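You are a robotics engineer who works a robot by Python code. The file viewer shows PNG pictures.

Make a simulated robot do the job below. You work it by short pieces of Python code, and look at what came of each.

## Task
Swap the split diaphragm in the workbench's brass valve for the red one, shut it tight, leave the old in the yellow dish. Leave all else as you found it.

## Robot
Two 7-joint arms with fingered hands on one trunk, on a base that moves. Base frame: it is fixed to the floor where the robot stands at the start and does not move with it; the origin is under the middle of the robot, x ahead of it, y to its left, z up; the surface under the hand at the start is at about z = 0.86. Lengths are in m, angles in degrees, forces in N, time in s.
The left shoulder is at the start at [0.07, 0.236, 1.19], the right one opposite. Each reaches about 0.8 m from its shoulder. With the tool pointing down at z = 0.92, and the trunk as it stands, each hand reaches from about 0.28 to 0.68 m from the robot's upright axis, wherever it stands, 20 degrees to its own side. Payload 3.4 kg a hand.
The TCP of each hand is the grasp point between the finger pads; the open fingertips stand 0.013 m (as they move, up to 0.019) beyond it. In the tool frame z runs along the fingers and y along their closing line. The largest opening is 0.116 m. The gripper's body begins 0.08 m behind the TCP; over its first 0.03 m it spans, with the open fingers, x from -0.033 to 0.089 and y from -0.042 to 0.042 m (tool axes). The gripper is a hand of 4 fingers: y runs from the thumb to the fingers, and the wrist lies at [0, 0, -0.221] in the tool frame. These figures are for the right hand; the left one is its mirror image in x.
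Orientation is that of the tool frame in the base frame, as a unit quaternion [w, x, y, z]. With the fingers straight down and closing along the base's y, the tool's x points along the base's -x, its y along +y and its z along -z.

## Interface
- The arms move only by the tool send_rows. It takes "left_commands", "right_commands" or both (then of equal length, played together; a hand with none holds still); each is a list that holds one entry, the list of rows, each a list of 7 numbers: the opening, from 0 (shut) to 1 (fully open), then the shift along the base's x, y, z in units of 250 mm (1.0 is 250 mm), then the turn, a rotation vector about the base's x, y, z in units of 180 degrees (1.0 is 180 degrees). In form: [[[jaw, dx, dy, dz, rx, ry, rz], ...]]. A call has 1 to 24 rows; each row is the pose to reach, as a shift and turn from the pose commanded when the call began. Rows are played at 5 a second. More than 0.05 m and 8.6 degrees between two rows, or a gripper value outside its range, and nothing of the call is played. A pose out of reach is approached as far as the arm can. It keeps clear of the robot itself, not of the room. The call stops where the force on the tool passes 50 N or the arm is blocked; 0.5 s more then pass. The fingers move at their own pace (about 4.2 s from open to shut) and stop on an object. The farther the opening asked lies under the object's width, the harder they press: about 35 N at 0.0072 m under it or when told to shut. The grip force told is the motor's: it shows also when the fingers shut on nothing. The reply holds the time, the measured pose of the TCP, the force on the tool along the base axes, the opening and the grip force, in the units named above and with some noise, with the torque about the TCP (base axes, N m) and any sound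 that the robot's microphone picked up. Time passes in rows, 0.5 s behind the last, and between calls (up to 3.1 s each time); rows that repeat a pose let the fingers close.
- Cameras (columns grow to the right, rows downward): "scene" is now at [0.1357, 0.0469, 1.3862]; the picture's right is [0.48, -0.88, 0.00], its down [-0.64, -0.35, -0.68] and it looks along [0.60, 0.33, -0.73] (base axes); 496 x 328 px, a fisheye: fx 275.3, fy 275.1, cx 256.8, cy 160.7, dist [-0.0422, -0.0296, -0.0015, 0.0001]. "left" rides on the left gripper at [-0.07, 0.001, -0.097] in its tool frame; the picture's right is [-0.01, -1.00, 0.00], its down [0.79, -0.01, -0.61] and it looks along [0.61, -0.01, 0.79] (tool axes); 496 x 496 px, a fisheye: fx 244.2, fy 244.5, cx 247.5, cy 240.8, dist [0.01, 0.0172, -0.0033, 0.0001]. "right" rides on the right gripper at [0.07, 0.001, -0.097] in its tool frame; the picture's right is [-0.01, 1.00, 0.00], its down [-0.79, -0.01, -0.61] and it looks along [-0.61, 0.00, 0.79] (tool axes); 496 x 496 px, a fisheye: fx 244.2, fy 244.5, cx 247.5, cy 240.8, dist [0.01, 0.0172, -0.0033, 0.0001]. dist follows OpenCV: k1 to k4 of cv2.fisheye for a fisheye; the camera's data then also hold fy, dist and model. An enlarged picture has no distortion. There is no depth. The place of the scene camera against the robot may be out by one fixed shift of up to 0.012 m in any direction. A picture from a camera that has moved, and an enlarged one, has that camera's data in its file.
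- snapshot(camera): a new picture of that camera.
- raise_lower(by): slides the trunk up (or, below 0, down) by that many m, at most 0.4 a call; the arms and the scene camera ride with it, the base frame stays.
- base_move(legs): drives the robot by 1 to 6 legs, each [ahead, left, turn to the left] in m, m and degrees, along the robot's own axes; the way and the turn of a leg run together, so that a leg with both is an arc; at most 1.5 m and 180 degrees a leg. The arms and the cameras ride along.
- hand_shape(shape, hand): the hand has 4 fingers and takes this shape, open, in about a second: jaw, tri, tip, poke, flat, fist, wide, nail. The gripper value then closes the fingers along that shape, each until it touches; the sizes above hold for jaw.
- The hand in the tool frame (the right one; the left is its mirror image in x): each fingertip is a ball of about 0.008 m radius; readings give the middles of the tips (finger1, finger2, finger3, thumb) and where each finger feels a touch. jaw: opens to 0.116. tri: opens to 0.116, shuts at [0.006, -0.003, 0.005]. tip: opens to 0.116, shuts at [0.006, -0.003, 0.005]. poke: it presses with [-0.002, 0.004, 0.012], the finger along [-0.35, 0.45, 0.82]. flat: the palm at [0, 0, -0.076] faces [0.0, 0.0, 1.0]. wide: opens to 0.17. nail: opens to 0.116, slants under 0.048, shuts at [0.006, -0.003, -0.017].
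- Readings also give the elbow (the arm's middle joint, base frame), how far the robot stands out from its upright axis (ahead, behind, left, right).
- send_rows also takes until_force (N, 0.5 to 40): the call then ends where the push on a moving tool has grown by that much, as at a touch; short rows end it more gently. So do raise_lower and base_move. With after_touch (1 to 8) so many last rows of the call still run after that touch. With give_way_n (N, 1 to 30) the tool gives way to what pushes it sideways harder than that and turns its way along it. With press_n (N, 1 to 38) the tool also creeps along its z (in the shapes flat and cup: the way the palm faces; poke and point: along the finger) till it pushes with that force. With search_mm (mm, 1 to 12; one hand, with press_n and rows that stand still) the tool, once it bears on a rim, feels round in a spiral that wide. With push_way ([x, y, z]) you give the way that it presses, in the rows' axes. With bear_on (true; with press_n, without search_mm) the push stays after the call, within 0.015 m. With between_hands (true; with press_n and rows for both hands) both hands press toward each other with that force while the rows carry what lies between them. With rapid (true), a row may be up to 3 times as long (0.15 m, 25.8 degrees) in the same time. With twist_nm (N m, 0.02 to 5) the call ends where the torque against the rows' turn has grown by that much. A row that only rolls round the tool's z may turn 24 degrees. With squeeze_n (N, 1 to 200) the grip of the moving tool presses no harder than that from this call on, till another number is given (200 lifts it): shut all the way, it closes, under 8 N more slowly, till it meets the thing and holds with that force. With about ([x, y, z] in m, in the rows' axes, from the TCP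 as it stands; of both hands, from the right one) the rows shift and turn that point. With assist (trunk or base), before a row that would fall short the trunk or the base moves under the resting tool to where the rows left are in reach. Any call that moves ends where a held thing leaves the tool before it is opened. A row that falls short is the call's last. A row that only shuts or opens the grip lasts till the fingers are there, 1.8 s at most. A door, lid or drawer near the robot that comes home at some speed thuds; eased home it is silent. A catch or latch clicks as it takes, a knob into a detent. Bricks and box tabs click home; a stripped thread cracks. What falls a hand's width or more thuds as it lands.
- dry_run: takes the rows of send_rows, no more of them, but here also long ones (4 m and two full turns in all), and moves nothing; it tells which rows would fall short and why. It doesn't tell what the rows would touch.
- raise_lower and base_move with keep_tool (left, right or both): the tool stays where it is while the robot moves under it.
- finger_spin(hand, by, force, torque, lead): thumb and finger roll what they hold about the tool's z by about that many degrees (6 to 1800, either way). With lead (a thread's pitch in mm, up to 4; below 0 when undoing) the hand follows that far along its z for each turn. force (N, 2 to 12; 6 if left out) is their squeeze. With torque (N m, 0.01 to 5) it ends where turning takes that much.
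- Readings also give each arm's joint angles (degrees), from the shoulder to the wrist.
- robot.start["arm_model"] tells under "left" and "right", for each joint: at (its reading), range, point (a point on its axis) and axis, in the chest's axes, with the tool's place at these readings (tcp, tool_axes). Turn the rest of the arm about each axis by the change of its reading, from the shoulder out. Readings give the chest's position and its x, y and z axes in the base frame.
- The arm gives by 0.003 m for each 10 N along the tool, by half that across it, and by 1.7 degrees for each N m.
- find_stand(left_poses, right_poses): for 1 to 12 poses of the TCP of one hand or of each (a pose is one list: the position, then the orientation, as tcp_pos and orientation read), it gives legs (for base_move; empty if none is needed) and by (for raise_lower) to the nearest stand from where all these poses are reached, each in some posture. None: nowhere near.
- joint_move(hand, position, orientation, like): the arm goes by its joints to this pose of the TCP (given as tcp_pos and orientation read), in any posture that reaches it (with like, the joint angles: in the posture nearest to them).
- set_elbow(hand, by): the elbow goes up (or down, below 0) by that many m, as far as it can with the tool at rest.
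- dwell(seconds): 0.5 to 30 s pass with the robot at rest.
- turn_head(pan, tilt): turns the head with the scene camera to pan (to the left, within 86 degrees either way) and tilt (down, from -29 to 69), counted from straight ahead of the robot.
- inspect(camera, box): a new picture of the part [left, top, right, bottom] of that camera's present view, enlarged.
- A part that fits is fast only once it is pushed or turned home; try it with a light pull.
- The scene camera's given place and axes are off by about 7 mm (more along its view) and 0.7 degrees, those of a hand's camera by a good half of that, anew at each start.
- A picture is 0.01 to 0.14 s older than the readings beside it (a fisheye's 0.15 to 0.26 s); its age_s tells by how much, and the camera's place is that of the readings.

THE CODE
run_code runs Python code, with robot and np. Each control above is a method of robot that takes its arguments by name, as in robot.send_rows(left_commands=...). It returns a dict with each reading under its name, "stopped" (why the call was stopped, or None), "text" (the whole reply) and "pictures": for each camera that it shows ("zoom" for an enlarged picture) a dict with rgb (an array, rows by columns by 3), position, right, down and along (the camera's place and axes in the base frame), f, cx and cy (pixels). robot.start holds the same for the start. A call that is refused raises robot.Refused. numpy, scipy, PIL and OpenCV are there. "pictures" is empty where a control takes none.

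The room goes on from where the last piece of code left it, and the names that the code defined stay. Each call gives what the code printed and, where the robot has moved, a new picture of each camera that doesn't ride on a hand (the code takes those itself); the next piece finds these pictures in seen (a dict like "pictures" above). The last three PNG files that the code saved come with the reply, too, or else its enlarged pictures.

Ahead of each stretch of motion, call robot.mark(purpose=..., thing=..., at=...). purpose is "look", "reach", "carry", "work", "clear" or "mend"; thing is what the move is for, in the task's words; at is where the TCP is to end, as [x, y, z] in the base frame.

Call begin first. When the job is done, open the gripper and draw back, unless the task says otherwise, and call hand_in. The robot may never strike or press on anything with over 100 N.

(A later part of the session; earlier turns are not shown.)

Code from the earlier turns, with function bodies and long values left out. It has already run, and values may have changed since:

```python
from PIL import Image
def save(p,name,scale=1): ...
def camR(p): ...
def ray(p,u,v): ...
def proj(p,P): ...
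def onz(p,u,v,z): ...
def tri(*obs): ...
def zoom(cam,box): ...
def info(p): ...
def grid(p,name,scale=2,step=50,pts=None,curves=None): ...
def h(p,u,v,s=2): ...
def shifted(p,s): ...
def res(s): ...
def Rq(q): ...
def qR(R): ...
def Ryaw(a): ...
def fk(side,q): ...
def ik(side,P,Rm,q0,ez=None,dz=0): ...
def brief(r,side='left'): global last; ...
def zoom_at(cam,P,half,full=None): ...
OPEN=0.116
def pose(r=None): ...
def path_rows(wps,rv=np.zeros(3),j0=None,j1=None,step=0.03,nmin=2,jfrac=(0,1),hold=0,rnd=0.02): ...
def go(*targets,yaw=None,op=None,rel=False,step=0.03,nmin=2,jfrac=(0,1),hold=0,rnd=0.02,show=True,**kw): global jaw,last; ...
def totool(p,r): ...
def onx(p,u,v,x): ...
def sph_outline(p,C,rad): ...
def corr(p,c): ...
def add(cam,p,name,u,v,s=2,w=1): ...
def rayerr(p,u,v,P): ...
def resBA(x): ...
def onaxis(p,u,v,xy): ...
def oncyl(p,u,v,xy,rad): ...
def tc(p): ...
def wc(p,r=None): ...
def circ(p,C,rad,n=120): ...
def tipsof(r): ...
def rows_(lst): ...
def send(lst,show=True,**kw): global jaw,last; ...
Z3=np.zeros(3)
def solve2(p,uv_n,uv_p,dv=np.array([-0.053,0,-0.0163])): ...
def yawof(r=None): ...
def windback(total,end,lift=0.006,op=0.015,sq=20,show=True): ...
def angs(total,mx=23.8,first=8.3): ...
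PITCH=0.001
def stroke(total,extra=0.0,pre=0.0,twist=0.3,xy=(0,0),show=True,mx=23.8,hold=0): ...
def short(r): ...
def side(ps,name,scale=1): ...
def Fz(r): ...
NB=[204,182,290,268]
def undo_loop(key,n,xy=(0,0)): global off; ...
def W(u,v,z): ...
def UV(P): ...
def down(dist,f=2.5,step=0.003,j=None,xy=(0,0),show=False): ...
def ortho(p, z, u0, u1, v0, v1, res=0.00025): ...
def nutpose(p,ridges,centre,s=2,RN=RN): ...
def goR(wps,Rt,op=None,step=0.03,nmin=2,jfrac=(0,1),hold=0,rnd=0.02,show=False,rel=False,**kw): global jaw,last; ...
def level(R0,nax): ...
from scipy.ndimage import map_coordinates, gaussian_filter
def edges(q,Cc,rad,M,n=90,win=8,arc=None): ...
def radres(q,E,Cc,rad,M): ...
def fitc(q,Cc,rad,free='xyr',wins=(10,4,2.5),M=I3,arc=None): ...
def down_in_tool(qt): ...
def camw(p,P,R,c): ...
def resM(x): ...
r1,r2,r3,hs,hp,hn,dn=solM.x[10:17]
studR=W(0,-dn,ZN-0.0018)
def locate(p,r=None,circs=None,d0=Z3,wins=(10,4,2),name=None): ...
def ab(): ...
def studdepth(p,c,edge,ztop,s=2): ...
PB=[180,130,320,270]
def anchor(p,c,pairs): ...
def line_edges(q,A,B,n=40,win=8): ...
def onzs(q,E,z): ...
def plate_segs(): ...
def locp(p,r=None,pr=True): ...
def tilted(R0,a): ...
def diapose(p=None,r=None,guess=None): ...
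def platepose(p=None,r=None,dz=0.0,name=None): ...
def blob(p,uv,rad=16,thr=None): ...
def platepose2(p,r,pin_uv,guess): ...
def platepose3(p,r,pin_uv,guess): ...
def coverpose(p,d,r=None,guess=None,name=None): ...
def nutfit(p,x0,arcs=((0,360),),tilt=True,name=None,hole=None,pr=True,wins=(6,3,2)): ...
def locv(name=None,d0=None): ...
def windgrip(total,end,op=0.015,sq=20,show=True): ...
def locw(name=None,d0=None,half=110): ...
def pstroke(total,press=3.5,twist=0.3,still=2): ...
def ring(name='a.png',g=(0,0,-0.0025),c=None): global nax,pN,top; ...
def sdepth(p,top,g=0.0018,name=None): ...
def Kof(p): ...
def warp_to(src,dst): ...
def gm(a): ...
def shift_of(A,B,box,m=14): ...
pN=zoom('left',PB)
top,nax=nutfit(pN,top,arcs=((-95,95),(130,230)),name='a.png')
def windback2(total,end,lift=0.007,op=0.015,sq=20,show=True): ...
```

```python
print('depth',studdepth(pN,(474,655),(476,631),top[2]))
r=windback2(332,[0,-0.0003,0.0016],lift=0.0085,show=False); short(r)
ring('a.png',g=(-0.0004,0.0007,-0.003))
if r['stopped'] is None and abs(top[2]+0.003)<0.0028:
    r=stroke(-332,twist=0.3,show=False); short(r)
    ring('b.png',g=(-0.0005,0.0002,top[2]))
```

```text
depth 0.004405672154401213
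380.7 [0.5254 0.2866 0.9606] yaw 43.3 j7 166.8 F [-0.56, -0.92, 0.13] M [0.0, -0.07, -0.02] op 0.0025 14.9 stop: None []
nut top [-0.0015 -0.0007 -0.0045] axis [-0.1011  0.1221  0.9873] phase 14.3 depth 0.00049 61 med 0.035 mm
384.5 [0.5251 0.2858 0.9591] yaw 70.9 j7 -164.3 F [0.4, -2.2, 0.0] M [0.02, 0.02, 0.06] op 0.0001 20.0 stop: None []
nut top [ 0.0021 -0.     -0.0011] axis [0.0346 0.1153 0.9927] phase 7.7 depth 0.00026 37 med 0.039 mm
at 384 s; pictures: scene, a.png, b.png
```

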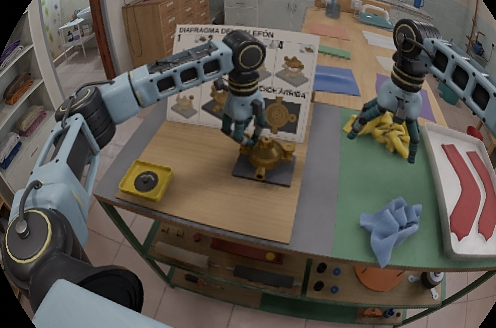

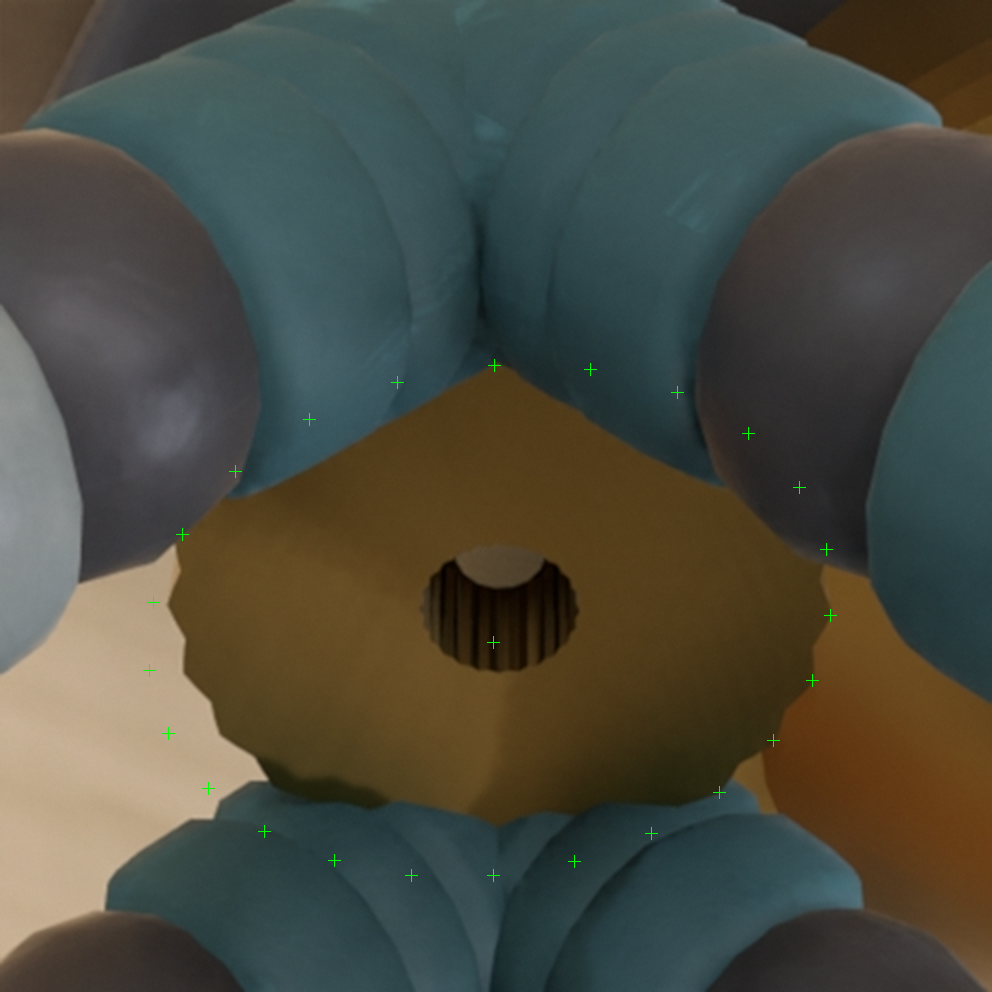

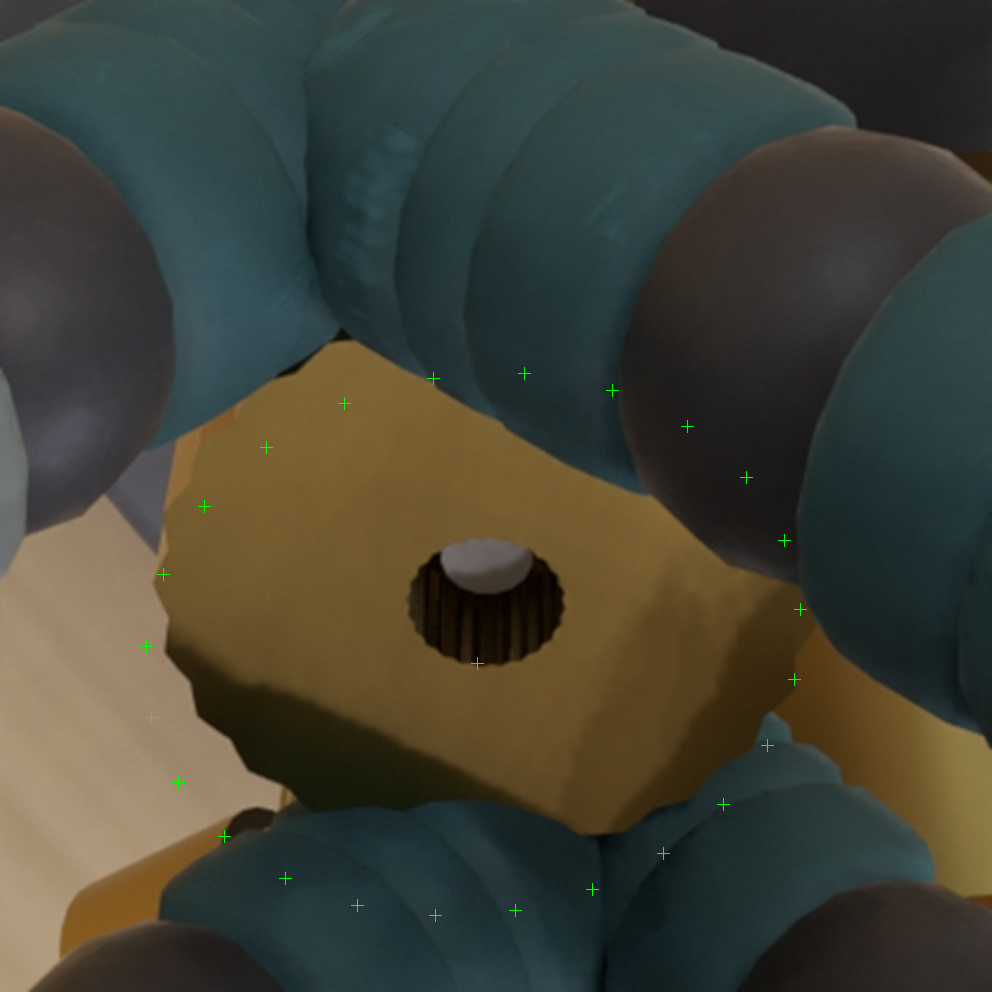

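```python
ring(None,c=(486,601)); print('depth',studdepth(pN,(486,601),(487,595),top[2]))
r=windback2(332,[0.0001,-0.0002,-0.0020],lift=0.005,show=False); short(r)
pA=zoom('left',NB); grid(pA,'a.png')
if r['stopped'] is None:
    r=stroke(-332,twist=0.3,show=False); short(r)
    pN=zoom('left',NB); grid(pN,'b.png')
```

```text
nut top [-0.0005 -0.0003 -0.0003] axis [-0.0023 -0.0147  0.9999] phase 3.3 depth 0.00053 123 med 0.012 mm
depth 0.0032155491495010615
390.0 [0.5262 0.2848 0.9563] yaw 43.5 j7 166.8 F [-2.3, 0.13, 1.11] M [-0.12, 0.04, 0.01] op 0.0019 17.2 stop: None []
393.8 [0.5251 0.2857 0.9547] yaw 71.4 j7 -163.9 F [-2.5, -1.0, 0.0] M [-0.02, 0.01, 0.0] op 0.0003 14.8 stop: None []
at 394 s; pictures: scene, a.png, b.png
```

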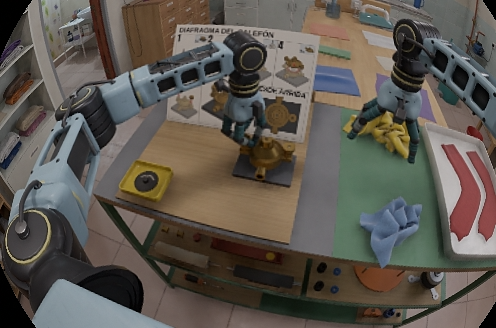

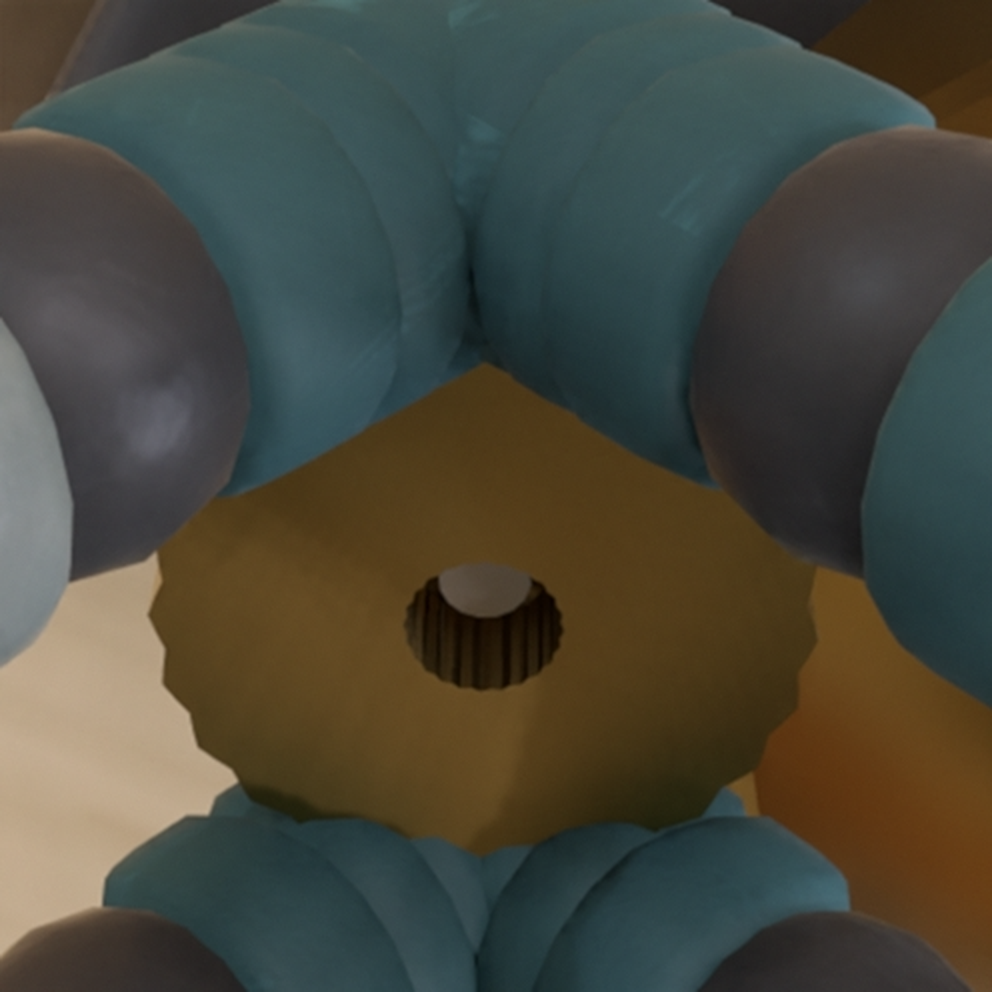

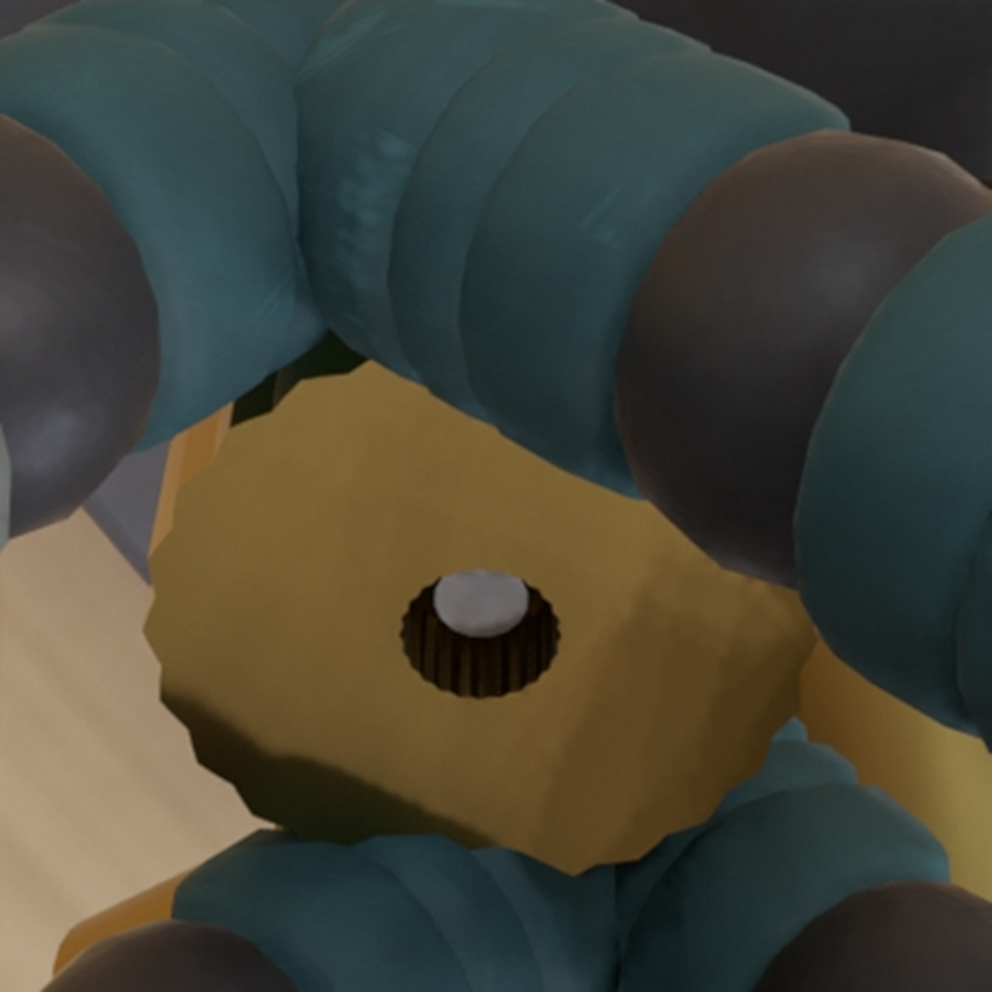

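```python
ring(None,c=(480,634)); print('depth',studdepth(pN,(480,634),(481,638),top[2])); sdepth(pN,top,0.0025)
r=windback2(332,[-0.0002,0,0.0],lift=0.007,show=False); short(r)
pN=zoom('left',NB); grid(pN,'a.png')
```

```text
nut top [-0.0006 -0.0001 -0.0027] axis [ 0.0044 -0.0148  0.9999] phase 14.8 depth 0.00054 123 med 0.012 mm
depth 0.0023912952351689528
hole off 0.012 r 3.369 | depth 2.599 r 2.027 90 90 0.025 0.02
399.5 [0.5241 0.2862 0.9557] yaw 43.6 j7 167.4 F [1.59, 1.66, 1.27] M [-0.01, 0.01, -0.03] op 0.0027 18.5 stop: None []
at 399 s; pictures: scene, a.png
```

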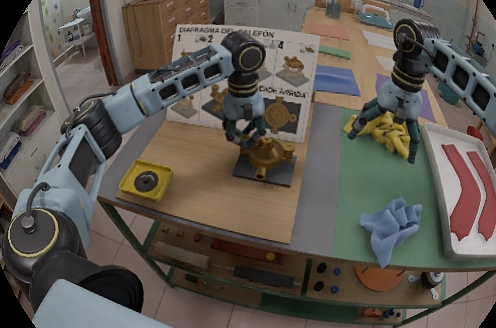

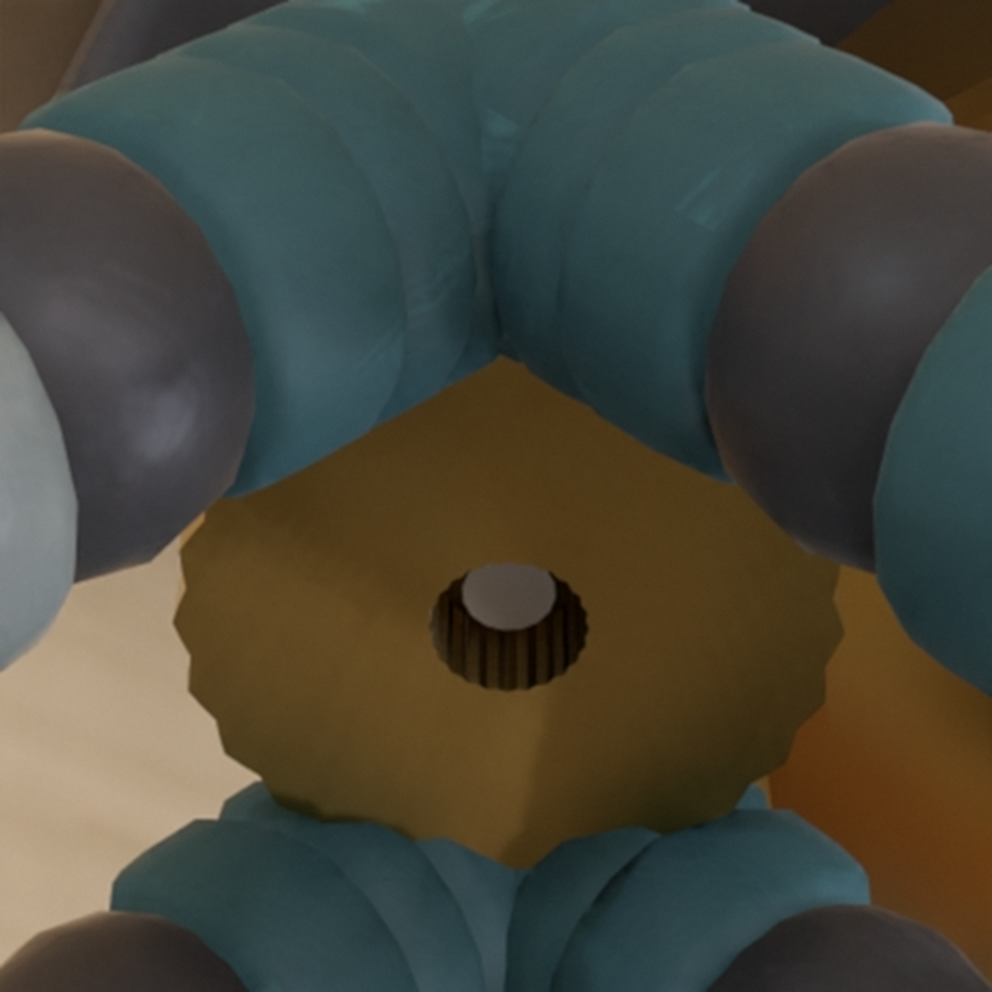

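```python
ring(None,c=(509,626)); sdepth(pN,top,0.0026)
A=[-8.3]+[-8.3-23.8*i for i in range(1,10)]
A+=[A[-1]-15]; A+=[A[-1]-6.2*i for i in range(1,14)]
print(len(A),A[-1])
L=[(0,[0.0001,0.0001,-0.0001+PITCH*max(a,-295)/360],[0,0,a]) for a in A]
r=send(L,twist_nm=0.28); short(r)
ring('a.png',g=(-0.0006,0,top[2]-0.001)); sdepth(pN,top)
grid(zoom_at('scene',W(0,dn,0.96),22),'b.png')
```

```text
nut top [-0.0005 -0.0013 -0.002 ] axis [ 0.0042 -0.0046  1.    ] phase 0.5 depth 0.00054 93 med 0.014 mm
hole off 0.038 r 3.367 | depth 2.540 r 2.024 89 90 0.026 0.022
24 -318.1
clock: 404.9
left_tcp_pos: [0.526, 0.2859, 0.9543]
left_orientation: [-0.004, -0.678, 0.735, 0.0]
left_force: [1.2, -3.2, 0.1]
left_moment: [0.04, -0.02, 0.16]
left_opening: 0.0
left_finger_force: 19.8
left_shape: tip
left_fingertips: [[-0.0189, 0.0089, 0.0057], [0.0193, -0.0029, 0.0], [0.0186, -0.0102, 0.0066], [-0.0195, 0.0009, -0.0006]]
left_joint angles: [76.6, 51.9, -74.0, 88.1, 81.8, -95.0, -149.9]
left_elbow: [0.2549, 0.4337, 1.155]
left joints allow a turn about the tool's z of: [20.0, -320.0]
robot x, y, heading: [0.0019, 0.001, -0.1]
chest position: [0.0048, 0.002, 1.1921]
404.9 [0.526  0.2859 0.9543] yaw 85.4 j7 -149.9 F [1.2, -3.2, 0.1] M [0.04, -0.02, 0.16] op 0.0 19.8 stop: None []
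nut top [-0.0006 -0.0002 -0.0031] axis [-0.0005 -0.0107  0.9999] phase 9.7 depth 0.00052 115 med 0.013 mm
hole off 0.009 r 3.359 | depth 1.835 r 2.050 90 90 0.025 0.002
at 405 s; pictures: scene, a.png, b.png
```

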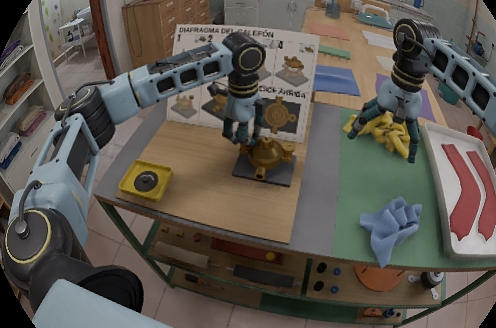

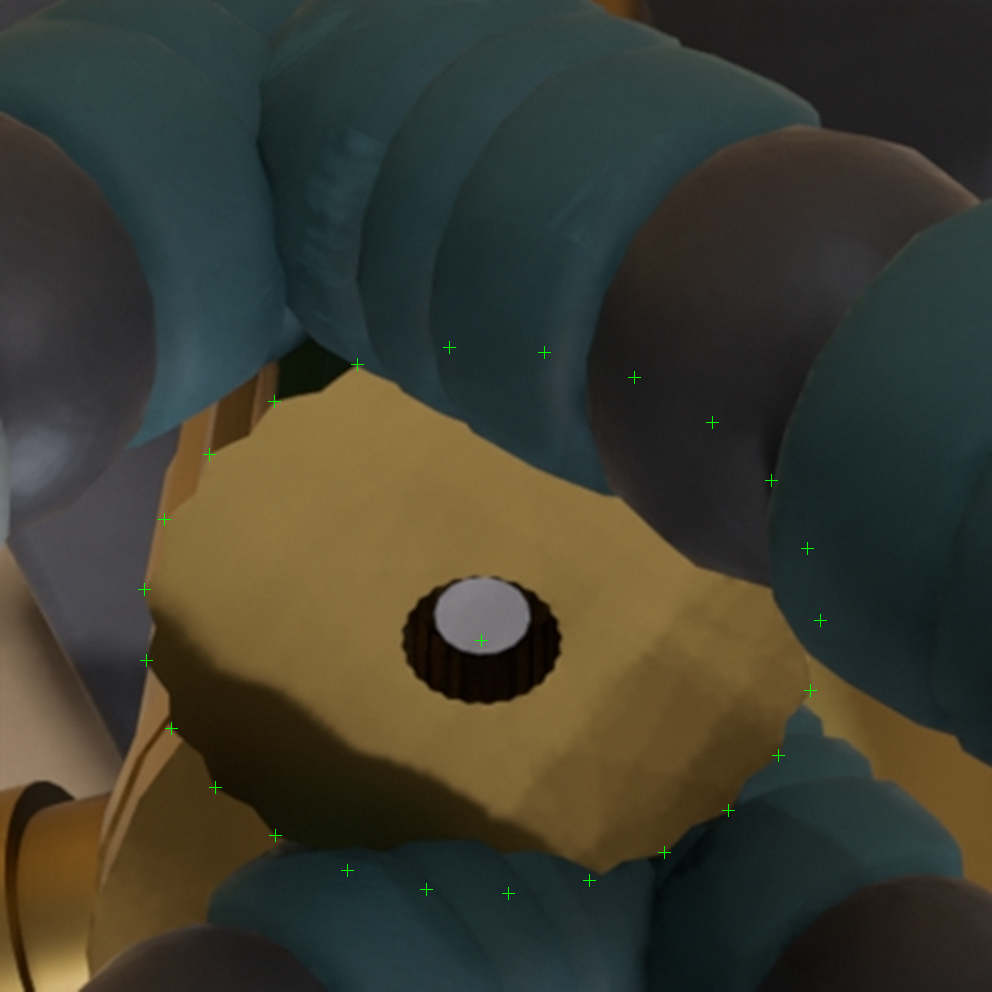

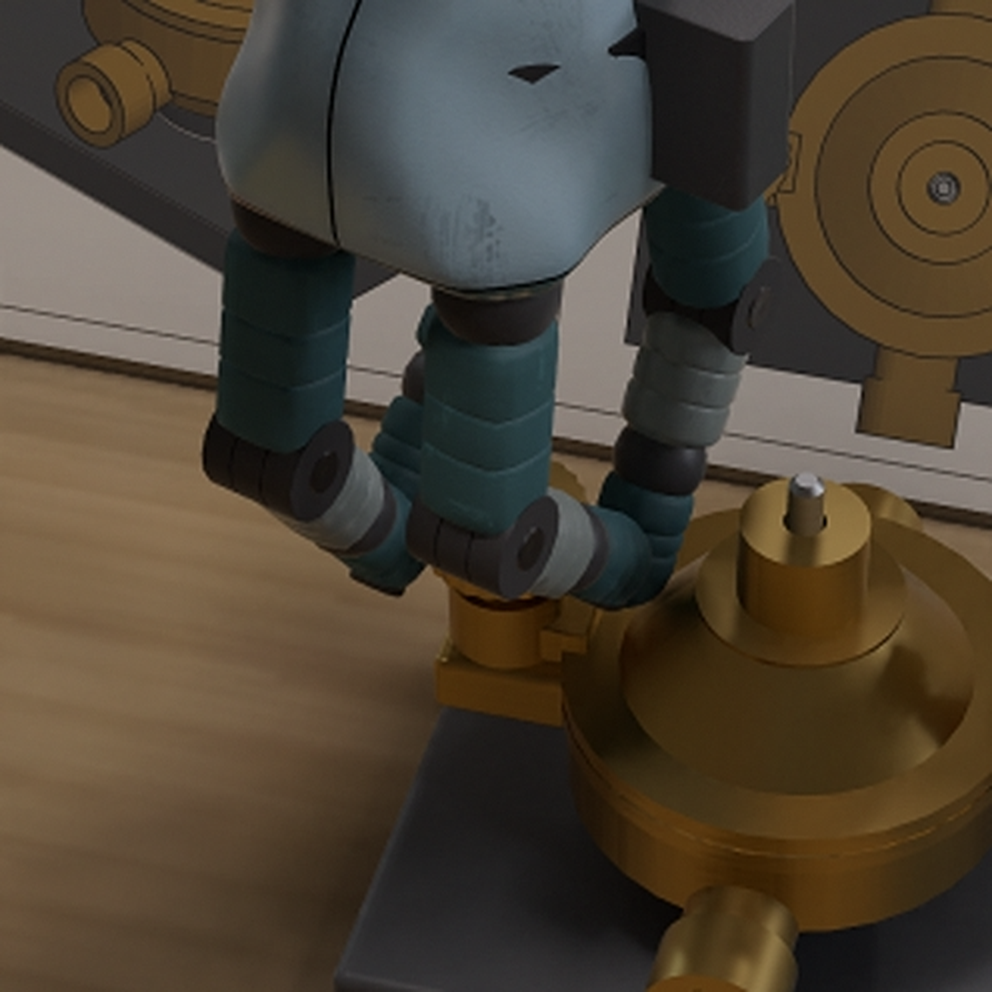

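```python
y0=yawof()
L=[(0,Z3,Z3)]+[(0,Z3,[0,0,a]) for a in (-3,-6,-9,-12)]
r=send(L,twist_nm=0.18,squeeze_n=35); short(r)
ring('a.png',g=top); sdepth(pN,top); print(y0,yawof()); pTightL=pN; yTight=yawof()
```

```text
clock: 406.1
left_tcp_pos: [0.5252, 0.2858, 0.9557]
left_orientation: [-0.003, -0.658, 0.753, 0.0]
left_force: [-0.2, -2.7, -0.7]
left_moment: [-0.03, -0.02, 0.07]
left_opening: 0.0
left_finger_force: 35.4
left_shape: tip
left_fingertips: [[-0.0189, 0.0085, 0.0051], [0.0191, -0.0036, -0.0009], [0.0186, -0.0102, 0.0066], [-0.0193, 0.0017, -0.0013]]
left_joint angles: [76.6, 51.6, -73.8, 87.9, 81.6, -95.4, -153.0]
left_elbow: [0.2579, 0.4336, 1.154]
left joints allow a turn about the tool's z of: [10.0, -330.0]
robot x, y, heading: [0.0019, 0.001, -0.1]
chest position: [0.0039, 0.0014, 1.191]
stopped in row 4 (left hand): the torque grew by the amount asked; the commanded pose is now the measured one
STOPPED: stopped in row 4 (left hand): the torque grew by the amount asked; the commanded pose is now the measured one
406.1 [0.5252 0.2858 0.9557] yaw 82.3 j7 -153.0 F [-0.2, -2.7, -0.7] M [-0.03, -0.02, 0.07] op 0.0 35.4 stop: stopped in row 4 (left hand): the torque grew by the amount asked; the commanded pose is now the measured one []
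nut top [-0.0007  0.0001 -0.0022] axis [ 0.0006 -0.013   0.9999] phase 7.5 depth 0.00052 115 med 0.014 mm
hole off -0.019 r 3.367 | depth 1.867 r 2.052 90 90 0.026 0.001
85.38082939646942 82.29690126006028
at 406 s; pictures: scene, a.png
```

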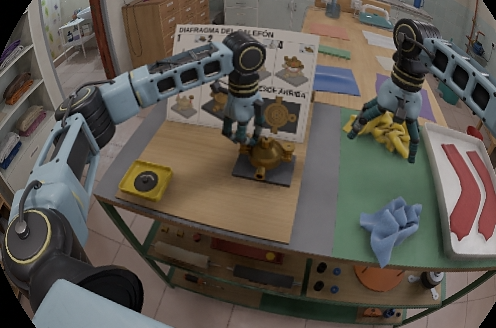

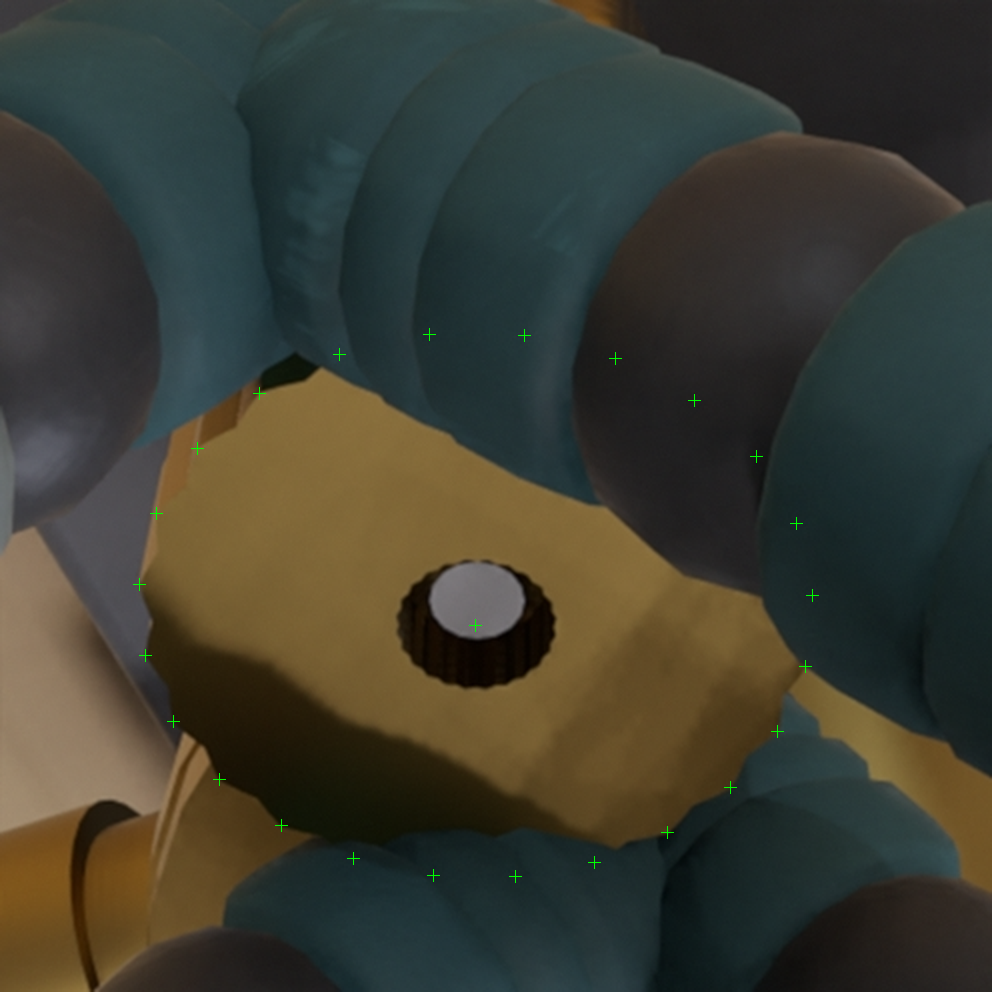

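```python
P,R=pose()
robot.mark(purpose='clear',thing='left thumb nut',at=[float(P[0]),float(P[1]),0.992])
j=0.015/OPEN
r=send([(j*0.5,[0,0,0.001],Z3),(j,[0,0,0.005],Z3),(j,[0,0,0.017],Z3),(j*1.3,[0,0,0.036],Z3)],show=False); short(r)
pUp=zoom('left',PB); rUp=last
RR=Ryaw(116)
T=np.array(studR)-RR.apply([-0.0188,0,0]); T[2]=0.956
robot.mark(purpose='reach',thing='right thumb nut',at=[float(v) for v in T])
Tt=T-np.array([0.0012,-0.001,0]); P,R=pose()
r=goR([[P[0]+0.004,P[1]-0.015,1.002],[Tt[0]-0.002,Tt[1]+0.008,1.0],[Tt[0],Tt[1],0.978]],RR,op=0.04,hold=1,rnd=0.012)
pN=zoom('left',PB); P,R=pose()
d=locw(None)
top,nax=nutfit(pN,R.inv().apply(W(0,-dn,0.956)-P-d),arcs=((-100,100),(130,230)),tilt=False,name='a.png',wins=(12,6,2.5)); print(yawof())
grid(zoom_at('scene',W(0,0,0.94),40),'b.png')
```

```text
408.2 [0.5265 0.285  0.9891] yaw 82.1 j7 -153.1 F [-0.1, -0.2, 0.6] M [-0.03, 0.03, 0.01] op 0.0194 0.1 stop: None []
410.0 [0.5598 0.167  0.9786] yaw 116.1 j7 -110.5 F [-0.3, -0.3, -0.1] M [0.0, 0.0, -0.02] op 0.0382 0.1 stop: None []
locate [ 0.0027 -0.0006  0.0005] [88, 86, 75] med 0.074 mm
TCP [ 0.0052 -0.0711  0.9791]
nut top [-0.0195  0.0012  0.0222] axis [ 0. -0.  1.] phase 7.4 depth 0.00053 298 med 0.014 mm
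116.14703842309733
at 410 s; pictures: scene, a.png, b.png
```

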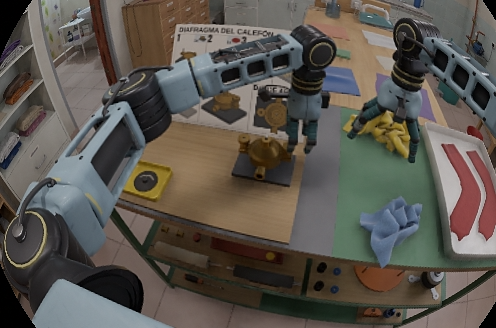

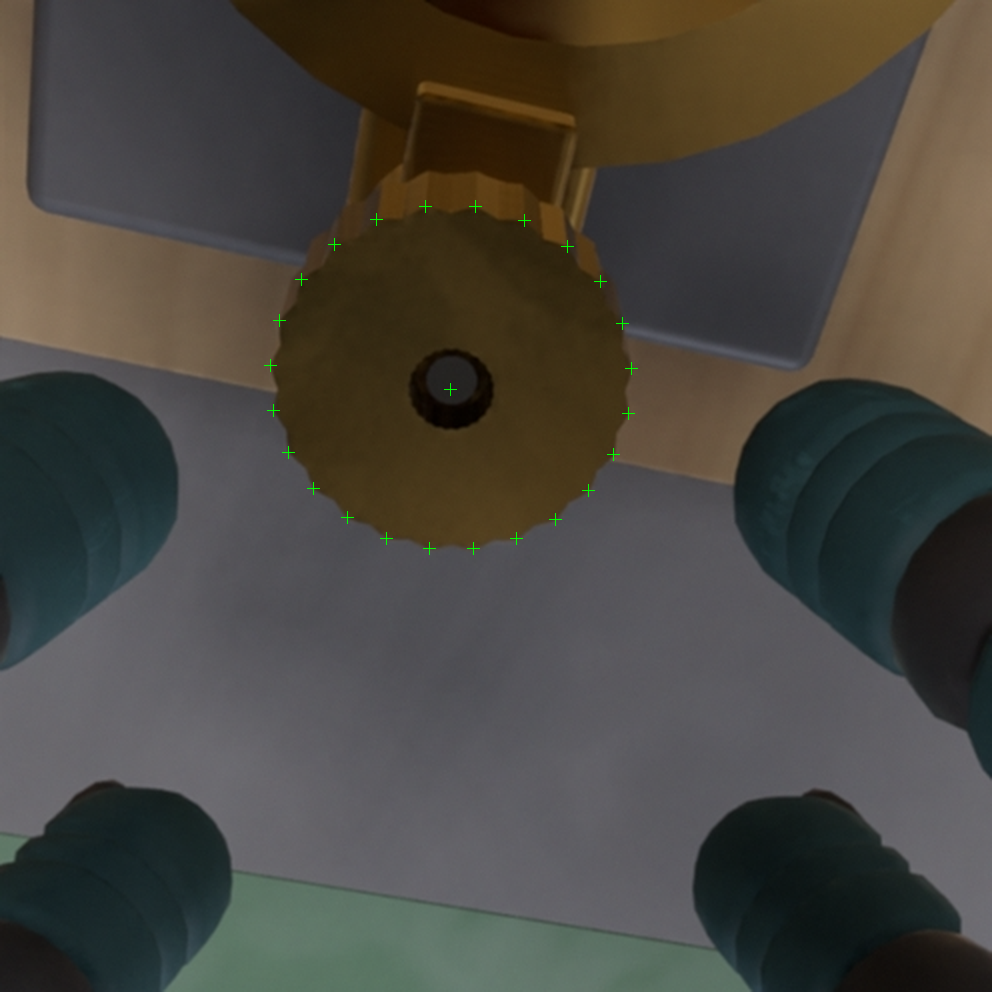

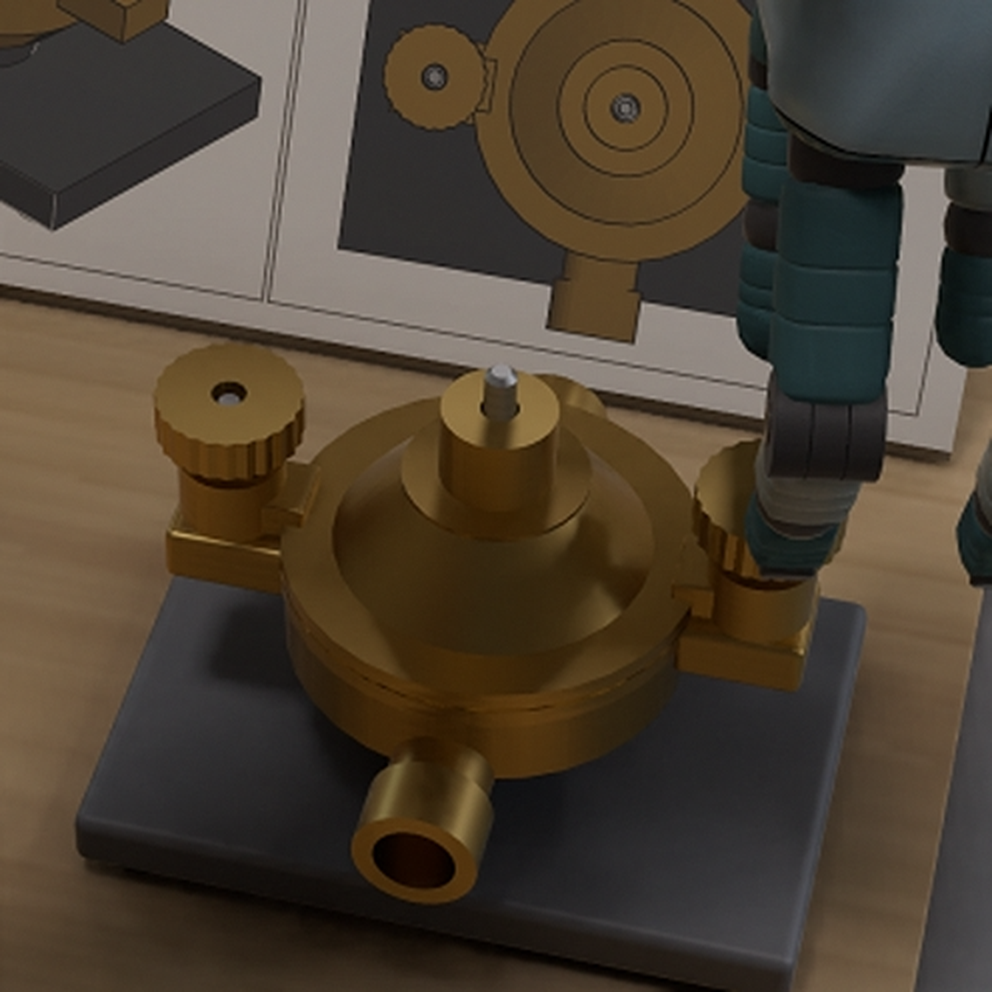

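```python
P,R=pose()
s=R.apply([top[0]+0.0188,top[1]-0.0001,0.0])+np.array([0,0,-top[2]+0.0003])
r=send([(0.04/OPEN,s*[1,1,0.4],Z3),(0.037/OPEN,s*[1,1,0.8],Z3),(0.037/OPEN,s,Z3),(0.033/OPEN,s,Z3),(0,s,Z3),(0,s,Z3),(0,s,Z3)],squeeze_n=18,show=False); short(r)
pN=zoom('left',PB)
top,nax=nutfit(pN,[-0.0188,0,-0.0005],arcs=((-100,100),(130,230)),tilt=False,name='a.png',wins=(12,6,2.5)); print(yawof())
if abs(top[0]+0.0188)<0.0015 and abs(top[2])<0.0025:
    P,R=pose()
    robot.mark(purpose='work',thing='right thumb nut',at=[float(v) for v in P])
    abt=[float(v) for v in R.apply([top[0],top[1],0.005])]
    r=send([(0,Z3,[0,0,-1.8*i]) for i in range(1,13)],about=abt,twist_nm=0.26); short(r)
    pN=zoom('left',PB)
    top,nax=nutfit(pN,top,arcs=((-100,100),(130,230)),tilt=False,name='b.png',wins=(12,6,2.5)); print(yawof()); sdepth(pN,top)
```

```text
413.8 [0.5589 0.1674 0.9562] yaw 116.1 j7 -110.6 F [0.0, -0.2, 0.11] M [-0.01, -0.05, -0.03] op 0.0165 18.0 stop: None []
nut top [-0.0191 -0.0011 -0.0017] axis [-0. -0.  1.] phase 7.7 depth 0.00053 281 med 0.022 mm
116.08666439640153
clock: 418.0
left_tcp_pos: [0.5524, 0.165, 0.9558]
left_orientation: [0.001, 0.739, -0.674, 0.002]
left_force: [-2.5, -0.6, 0.7]
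left_moment: [-0.06, 0.02, 0.28]
left_opening: 0.0163
left_finger_force: 17.8
left_shape: tip
left_fingertips: [[-0.0188, 0.0175, 0.0043], [0.0195, 0.0036, 0.0043], [0.0191, -0.006, 0.0031], [-0.0199, -0.0191, 0.0039]]
left_touch: [[-0.0191, 0.0118, 0.0038], -, -, [-0.019, -0.0148, 0.0037]]
left_joint angles: [78.7, 32.1, -75.1, 78.8, 78.8, -96.3, -130.0]
left_elbow: [0.3128, 0.3576, 1.1514]
left joints allow a turn about the tool's z of: [40.0, -310.0]
robot x, y, heading: [0.0019, 0.001, -0.1]
chest position: [0.0039, 0.0005, 1.1917]
418.0 [0.5524 0.165  0.9558] yaw 95.3 j7 -130.0 F [-2.5, -0.6, 0.7] M [-0.06, 0.02, 0.28] op 0.0163 17.8 stop: None []
nut top [-0.0199 -0.001  -0.001 ] axis [-0. -0.  1.] phase 8.7 depth 0.00052 282 med 0.017 mm
95.26746819531546
hole off -0.006 r 3.378 | depth 1.728 r 2.046 88 87 0.035 0.028
at 418 s; pictures: scene, a.png, b.png
```

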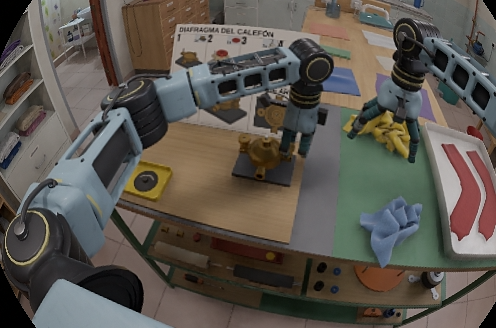

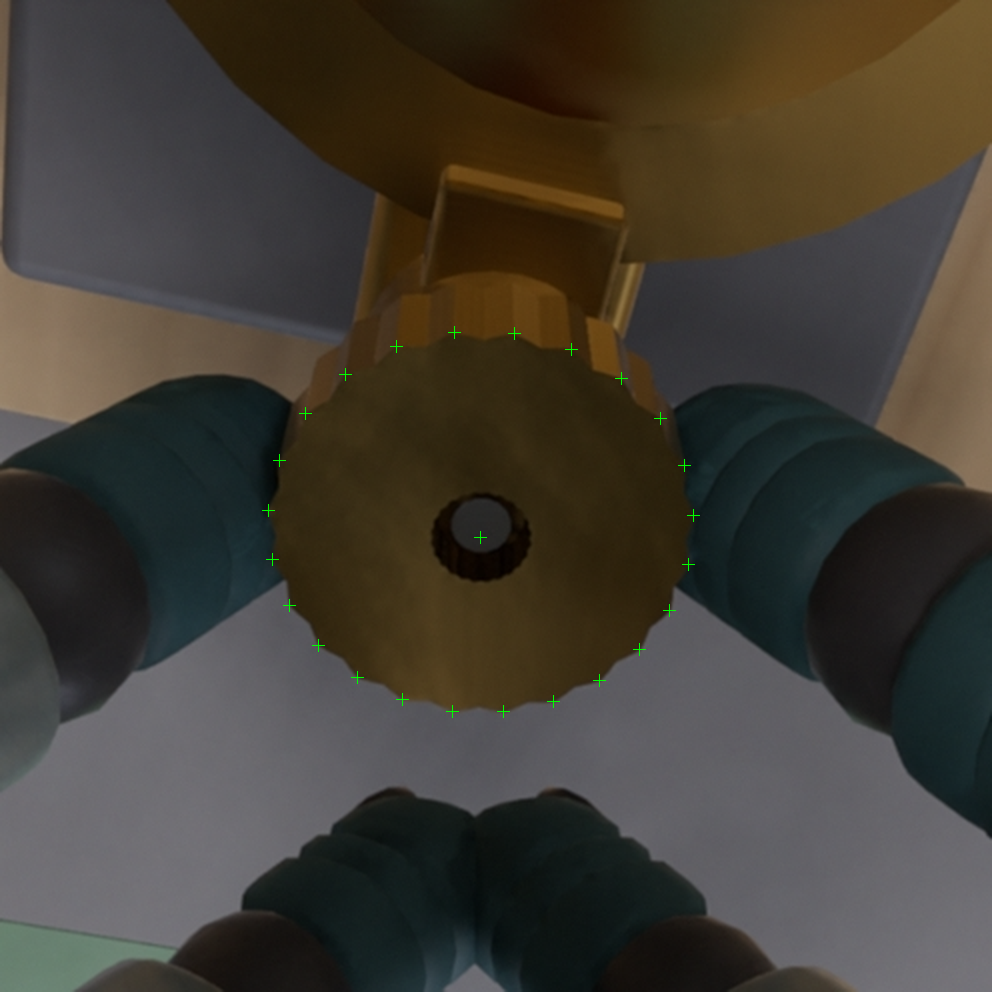

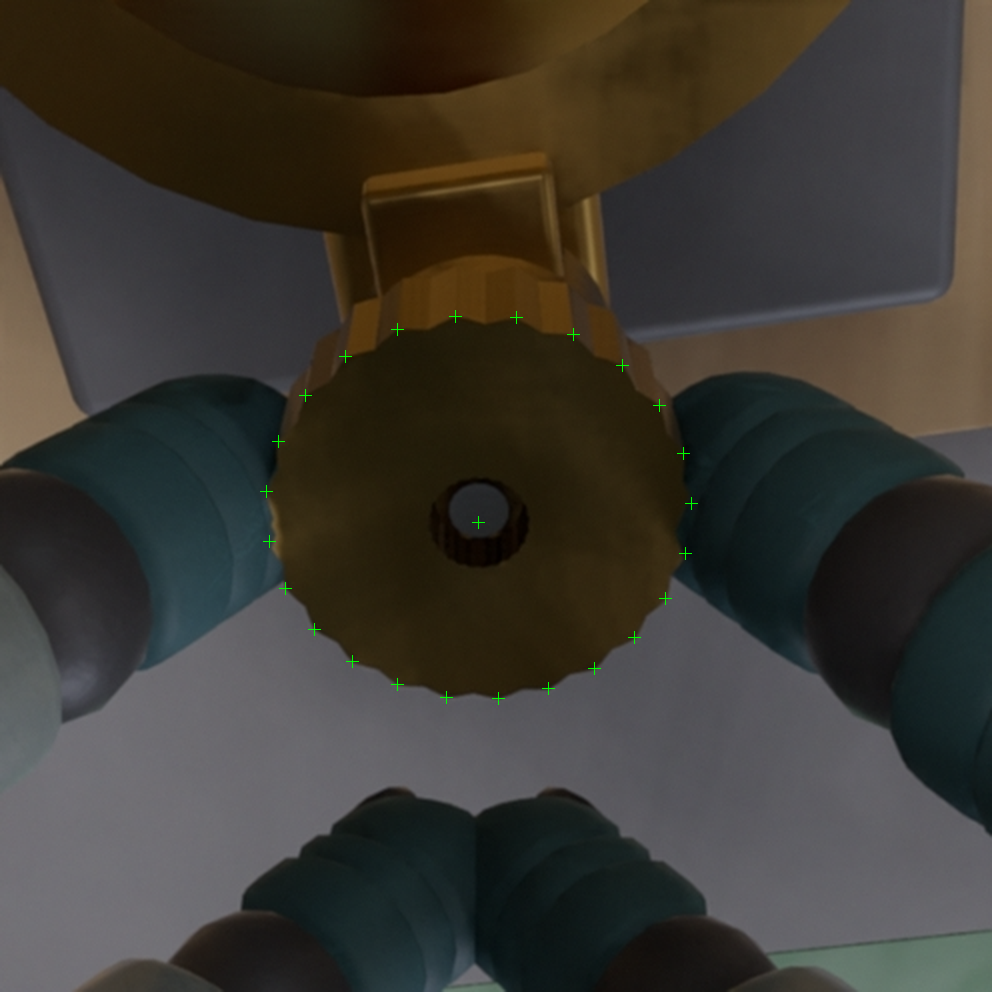

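```python
ia=np.asarray(Image.open('a.png').convert('RGB').resize((496,496),Image.LANCZOS)); pa=dict(pN); pa['rgb']=ia
ta=np.array([-0.0191,-0.0011,-0.0017])
ta,_=nutfit(pa,ta,arcs=((-100,100),(130,230)),tilt=False); sdepth(pa,ta); sdepth(pN,top)
def flat(p,t,rot=0,n=160):
    q=tc(p); g=np.linspace(-0.0135,0.0135,n); X,Y=np.meshgrid(g,g); c,s=np.cos(np.radians(rot)),np.sin(np.radians(rot))
    uv=proj(q,np.stack([t[0]+c*X-s*Y,t[1]+s*X+c*Y,t[2]+0*X],-1))
    im=map_coordinates(np.log(np.asarray(p['rgb']).astype(float)[...,:2].sum(2)+5),[uv[...,1],uv[...,0]],order=1)
    m=((np.hypot(X,Y)<0.0128)&(np.hypot(X,Y)>0.0042)).astype(float)
    G=lambda sg:gaussian_filter(im*m,sg)/np.maximum(gaussian_filter(m,sg),1e-6)
    return (G(1.3)-G(5))*m
A_=flat(pa,ta)
for rot in range(-28,10,2):
    B_=flat(pN,top,rot); print(rot,round(float((A_*B_).sum()/np.sqrt((A_**2).sum()*(B_**2).sum())),3),end=' | ')
Image.fromarray(np.clip(128+np.hstack([A_,flat(pN,top)])*4000,0,255).astype(np.uint8)).resize((1280,640)).save('c.png')
```

```text
nut top [-0.0188 -0.0011 -0.0011] axis [-0. -0.  1.] phase 7.7 depth 0.00041 273 med 0.033 mm
hole off 0.008 r 3.381 | depth 1.782 r 2.062 90 90 0.034 0.001
hole off -0.006 r 3.378 | depth 1.728 r 2.046 88 87 0.035 0.028
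-28 -0.005 | -26 0.017 | -24 0.019 | -22 0.007 | -20 -0.01 | -18 -0.027 | -16 -0.044 | -14 -0.055 | -12 -0.059 | -10 -0.056 | -8 -0.041 | -6 -0.014 | -4 0.014 | -2 0.029 | 0 0.028 | 2 0.018 | 4 -0.002 | 6 -0.024 | 8 -0.036 |
at 418 s; pictures: c.png
```

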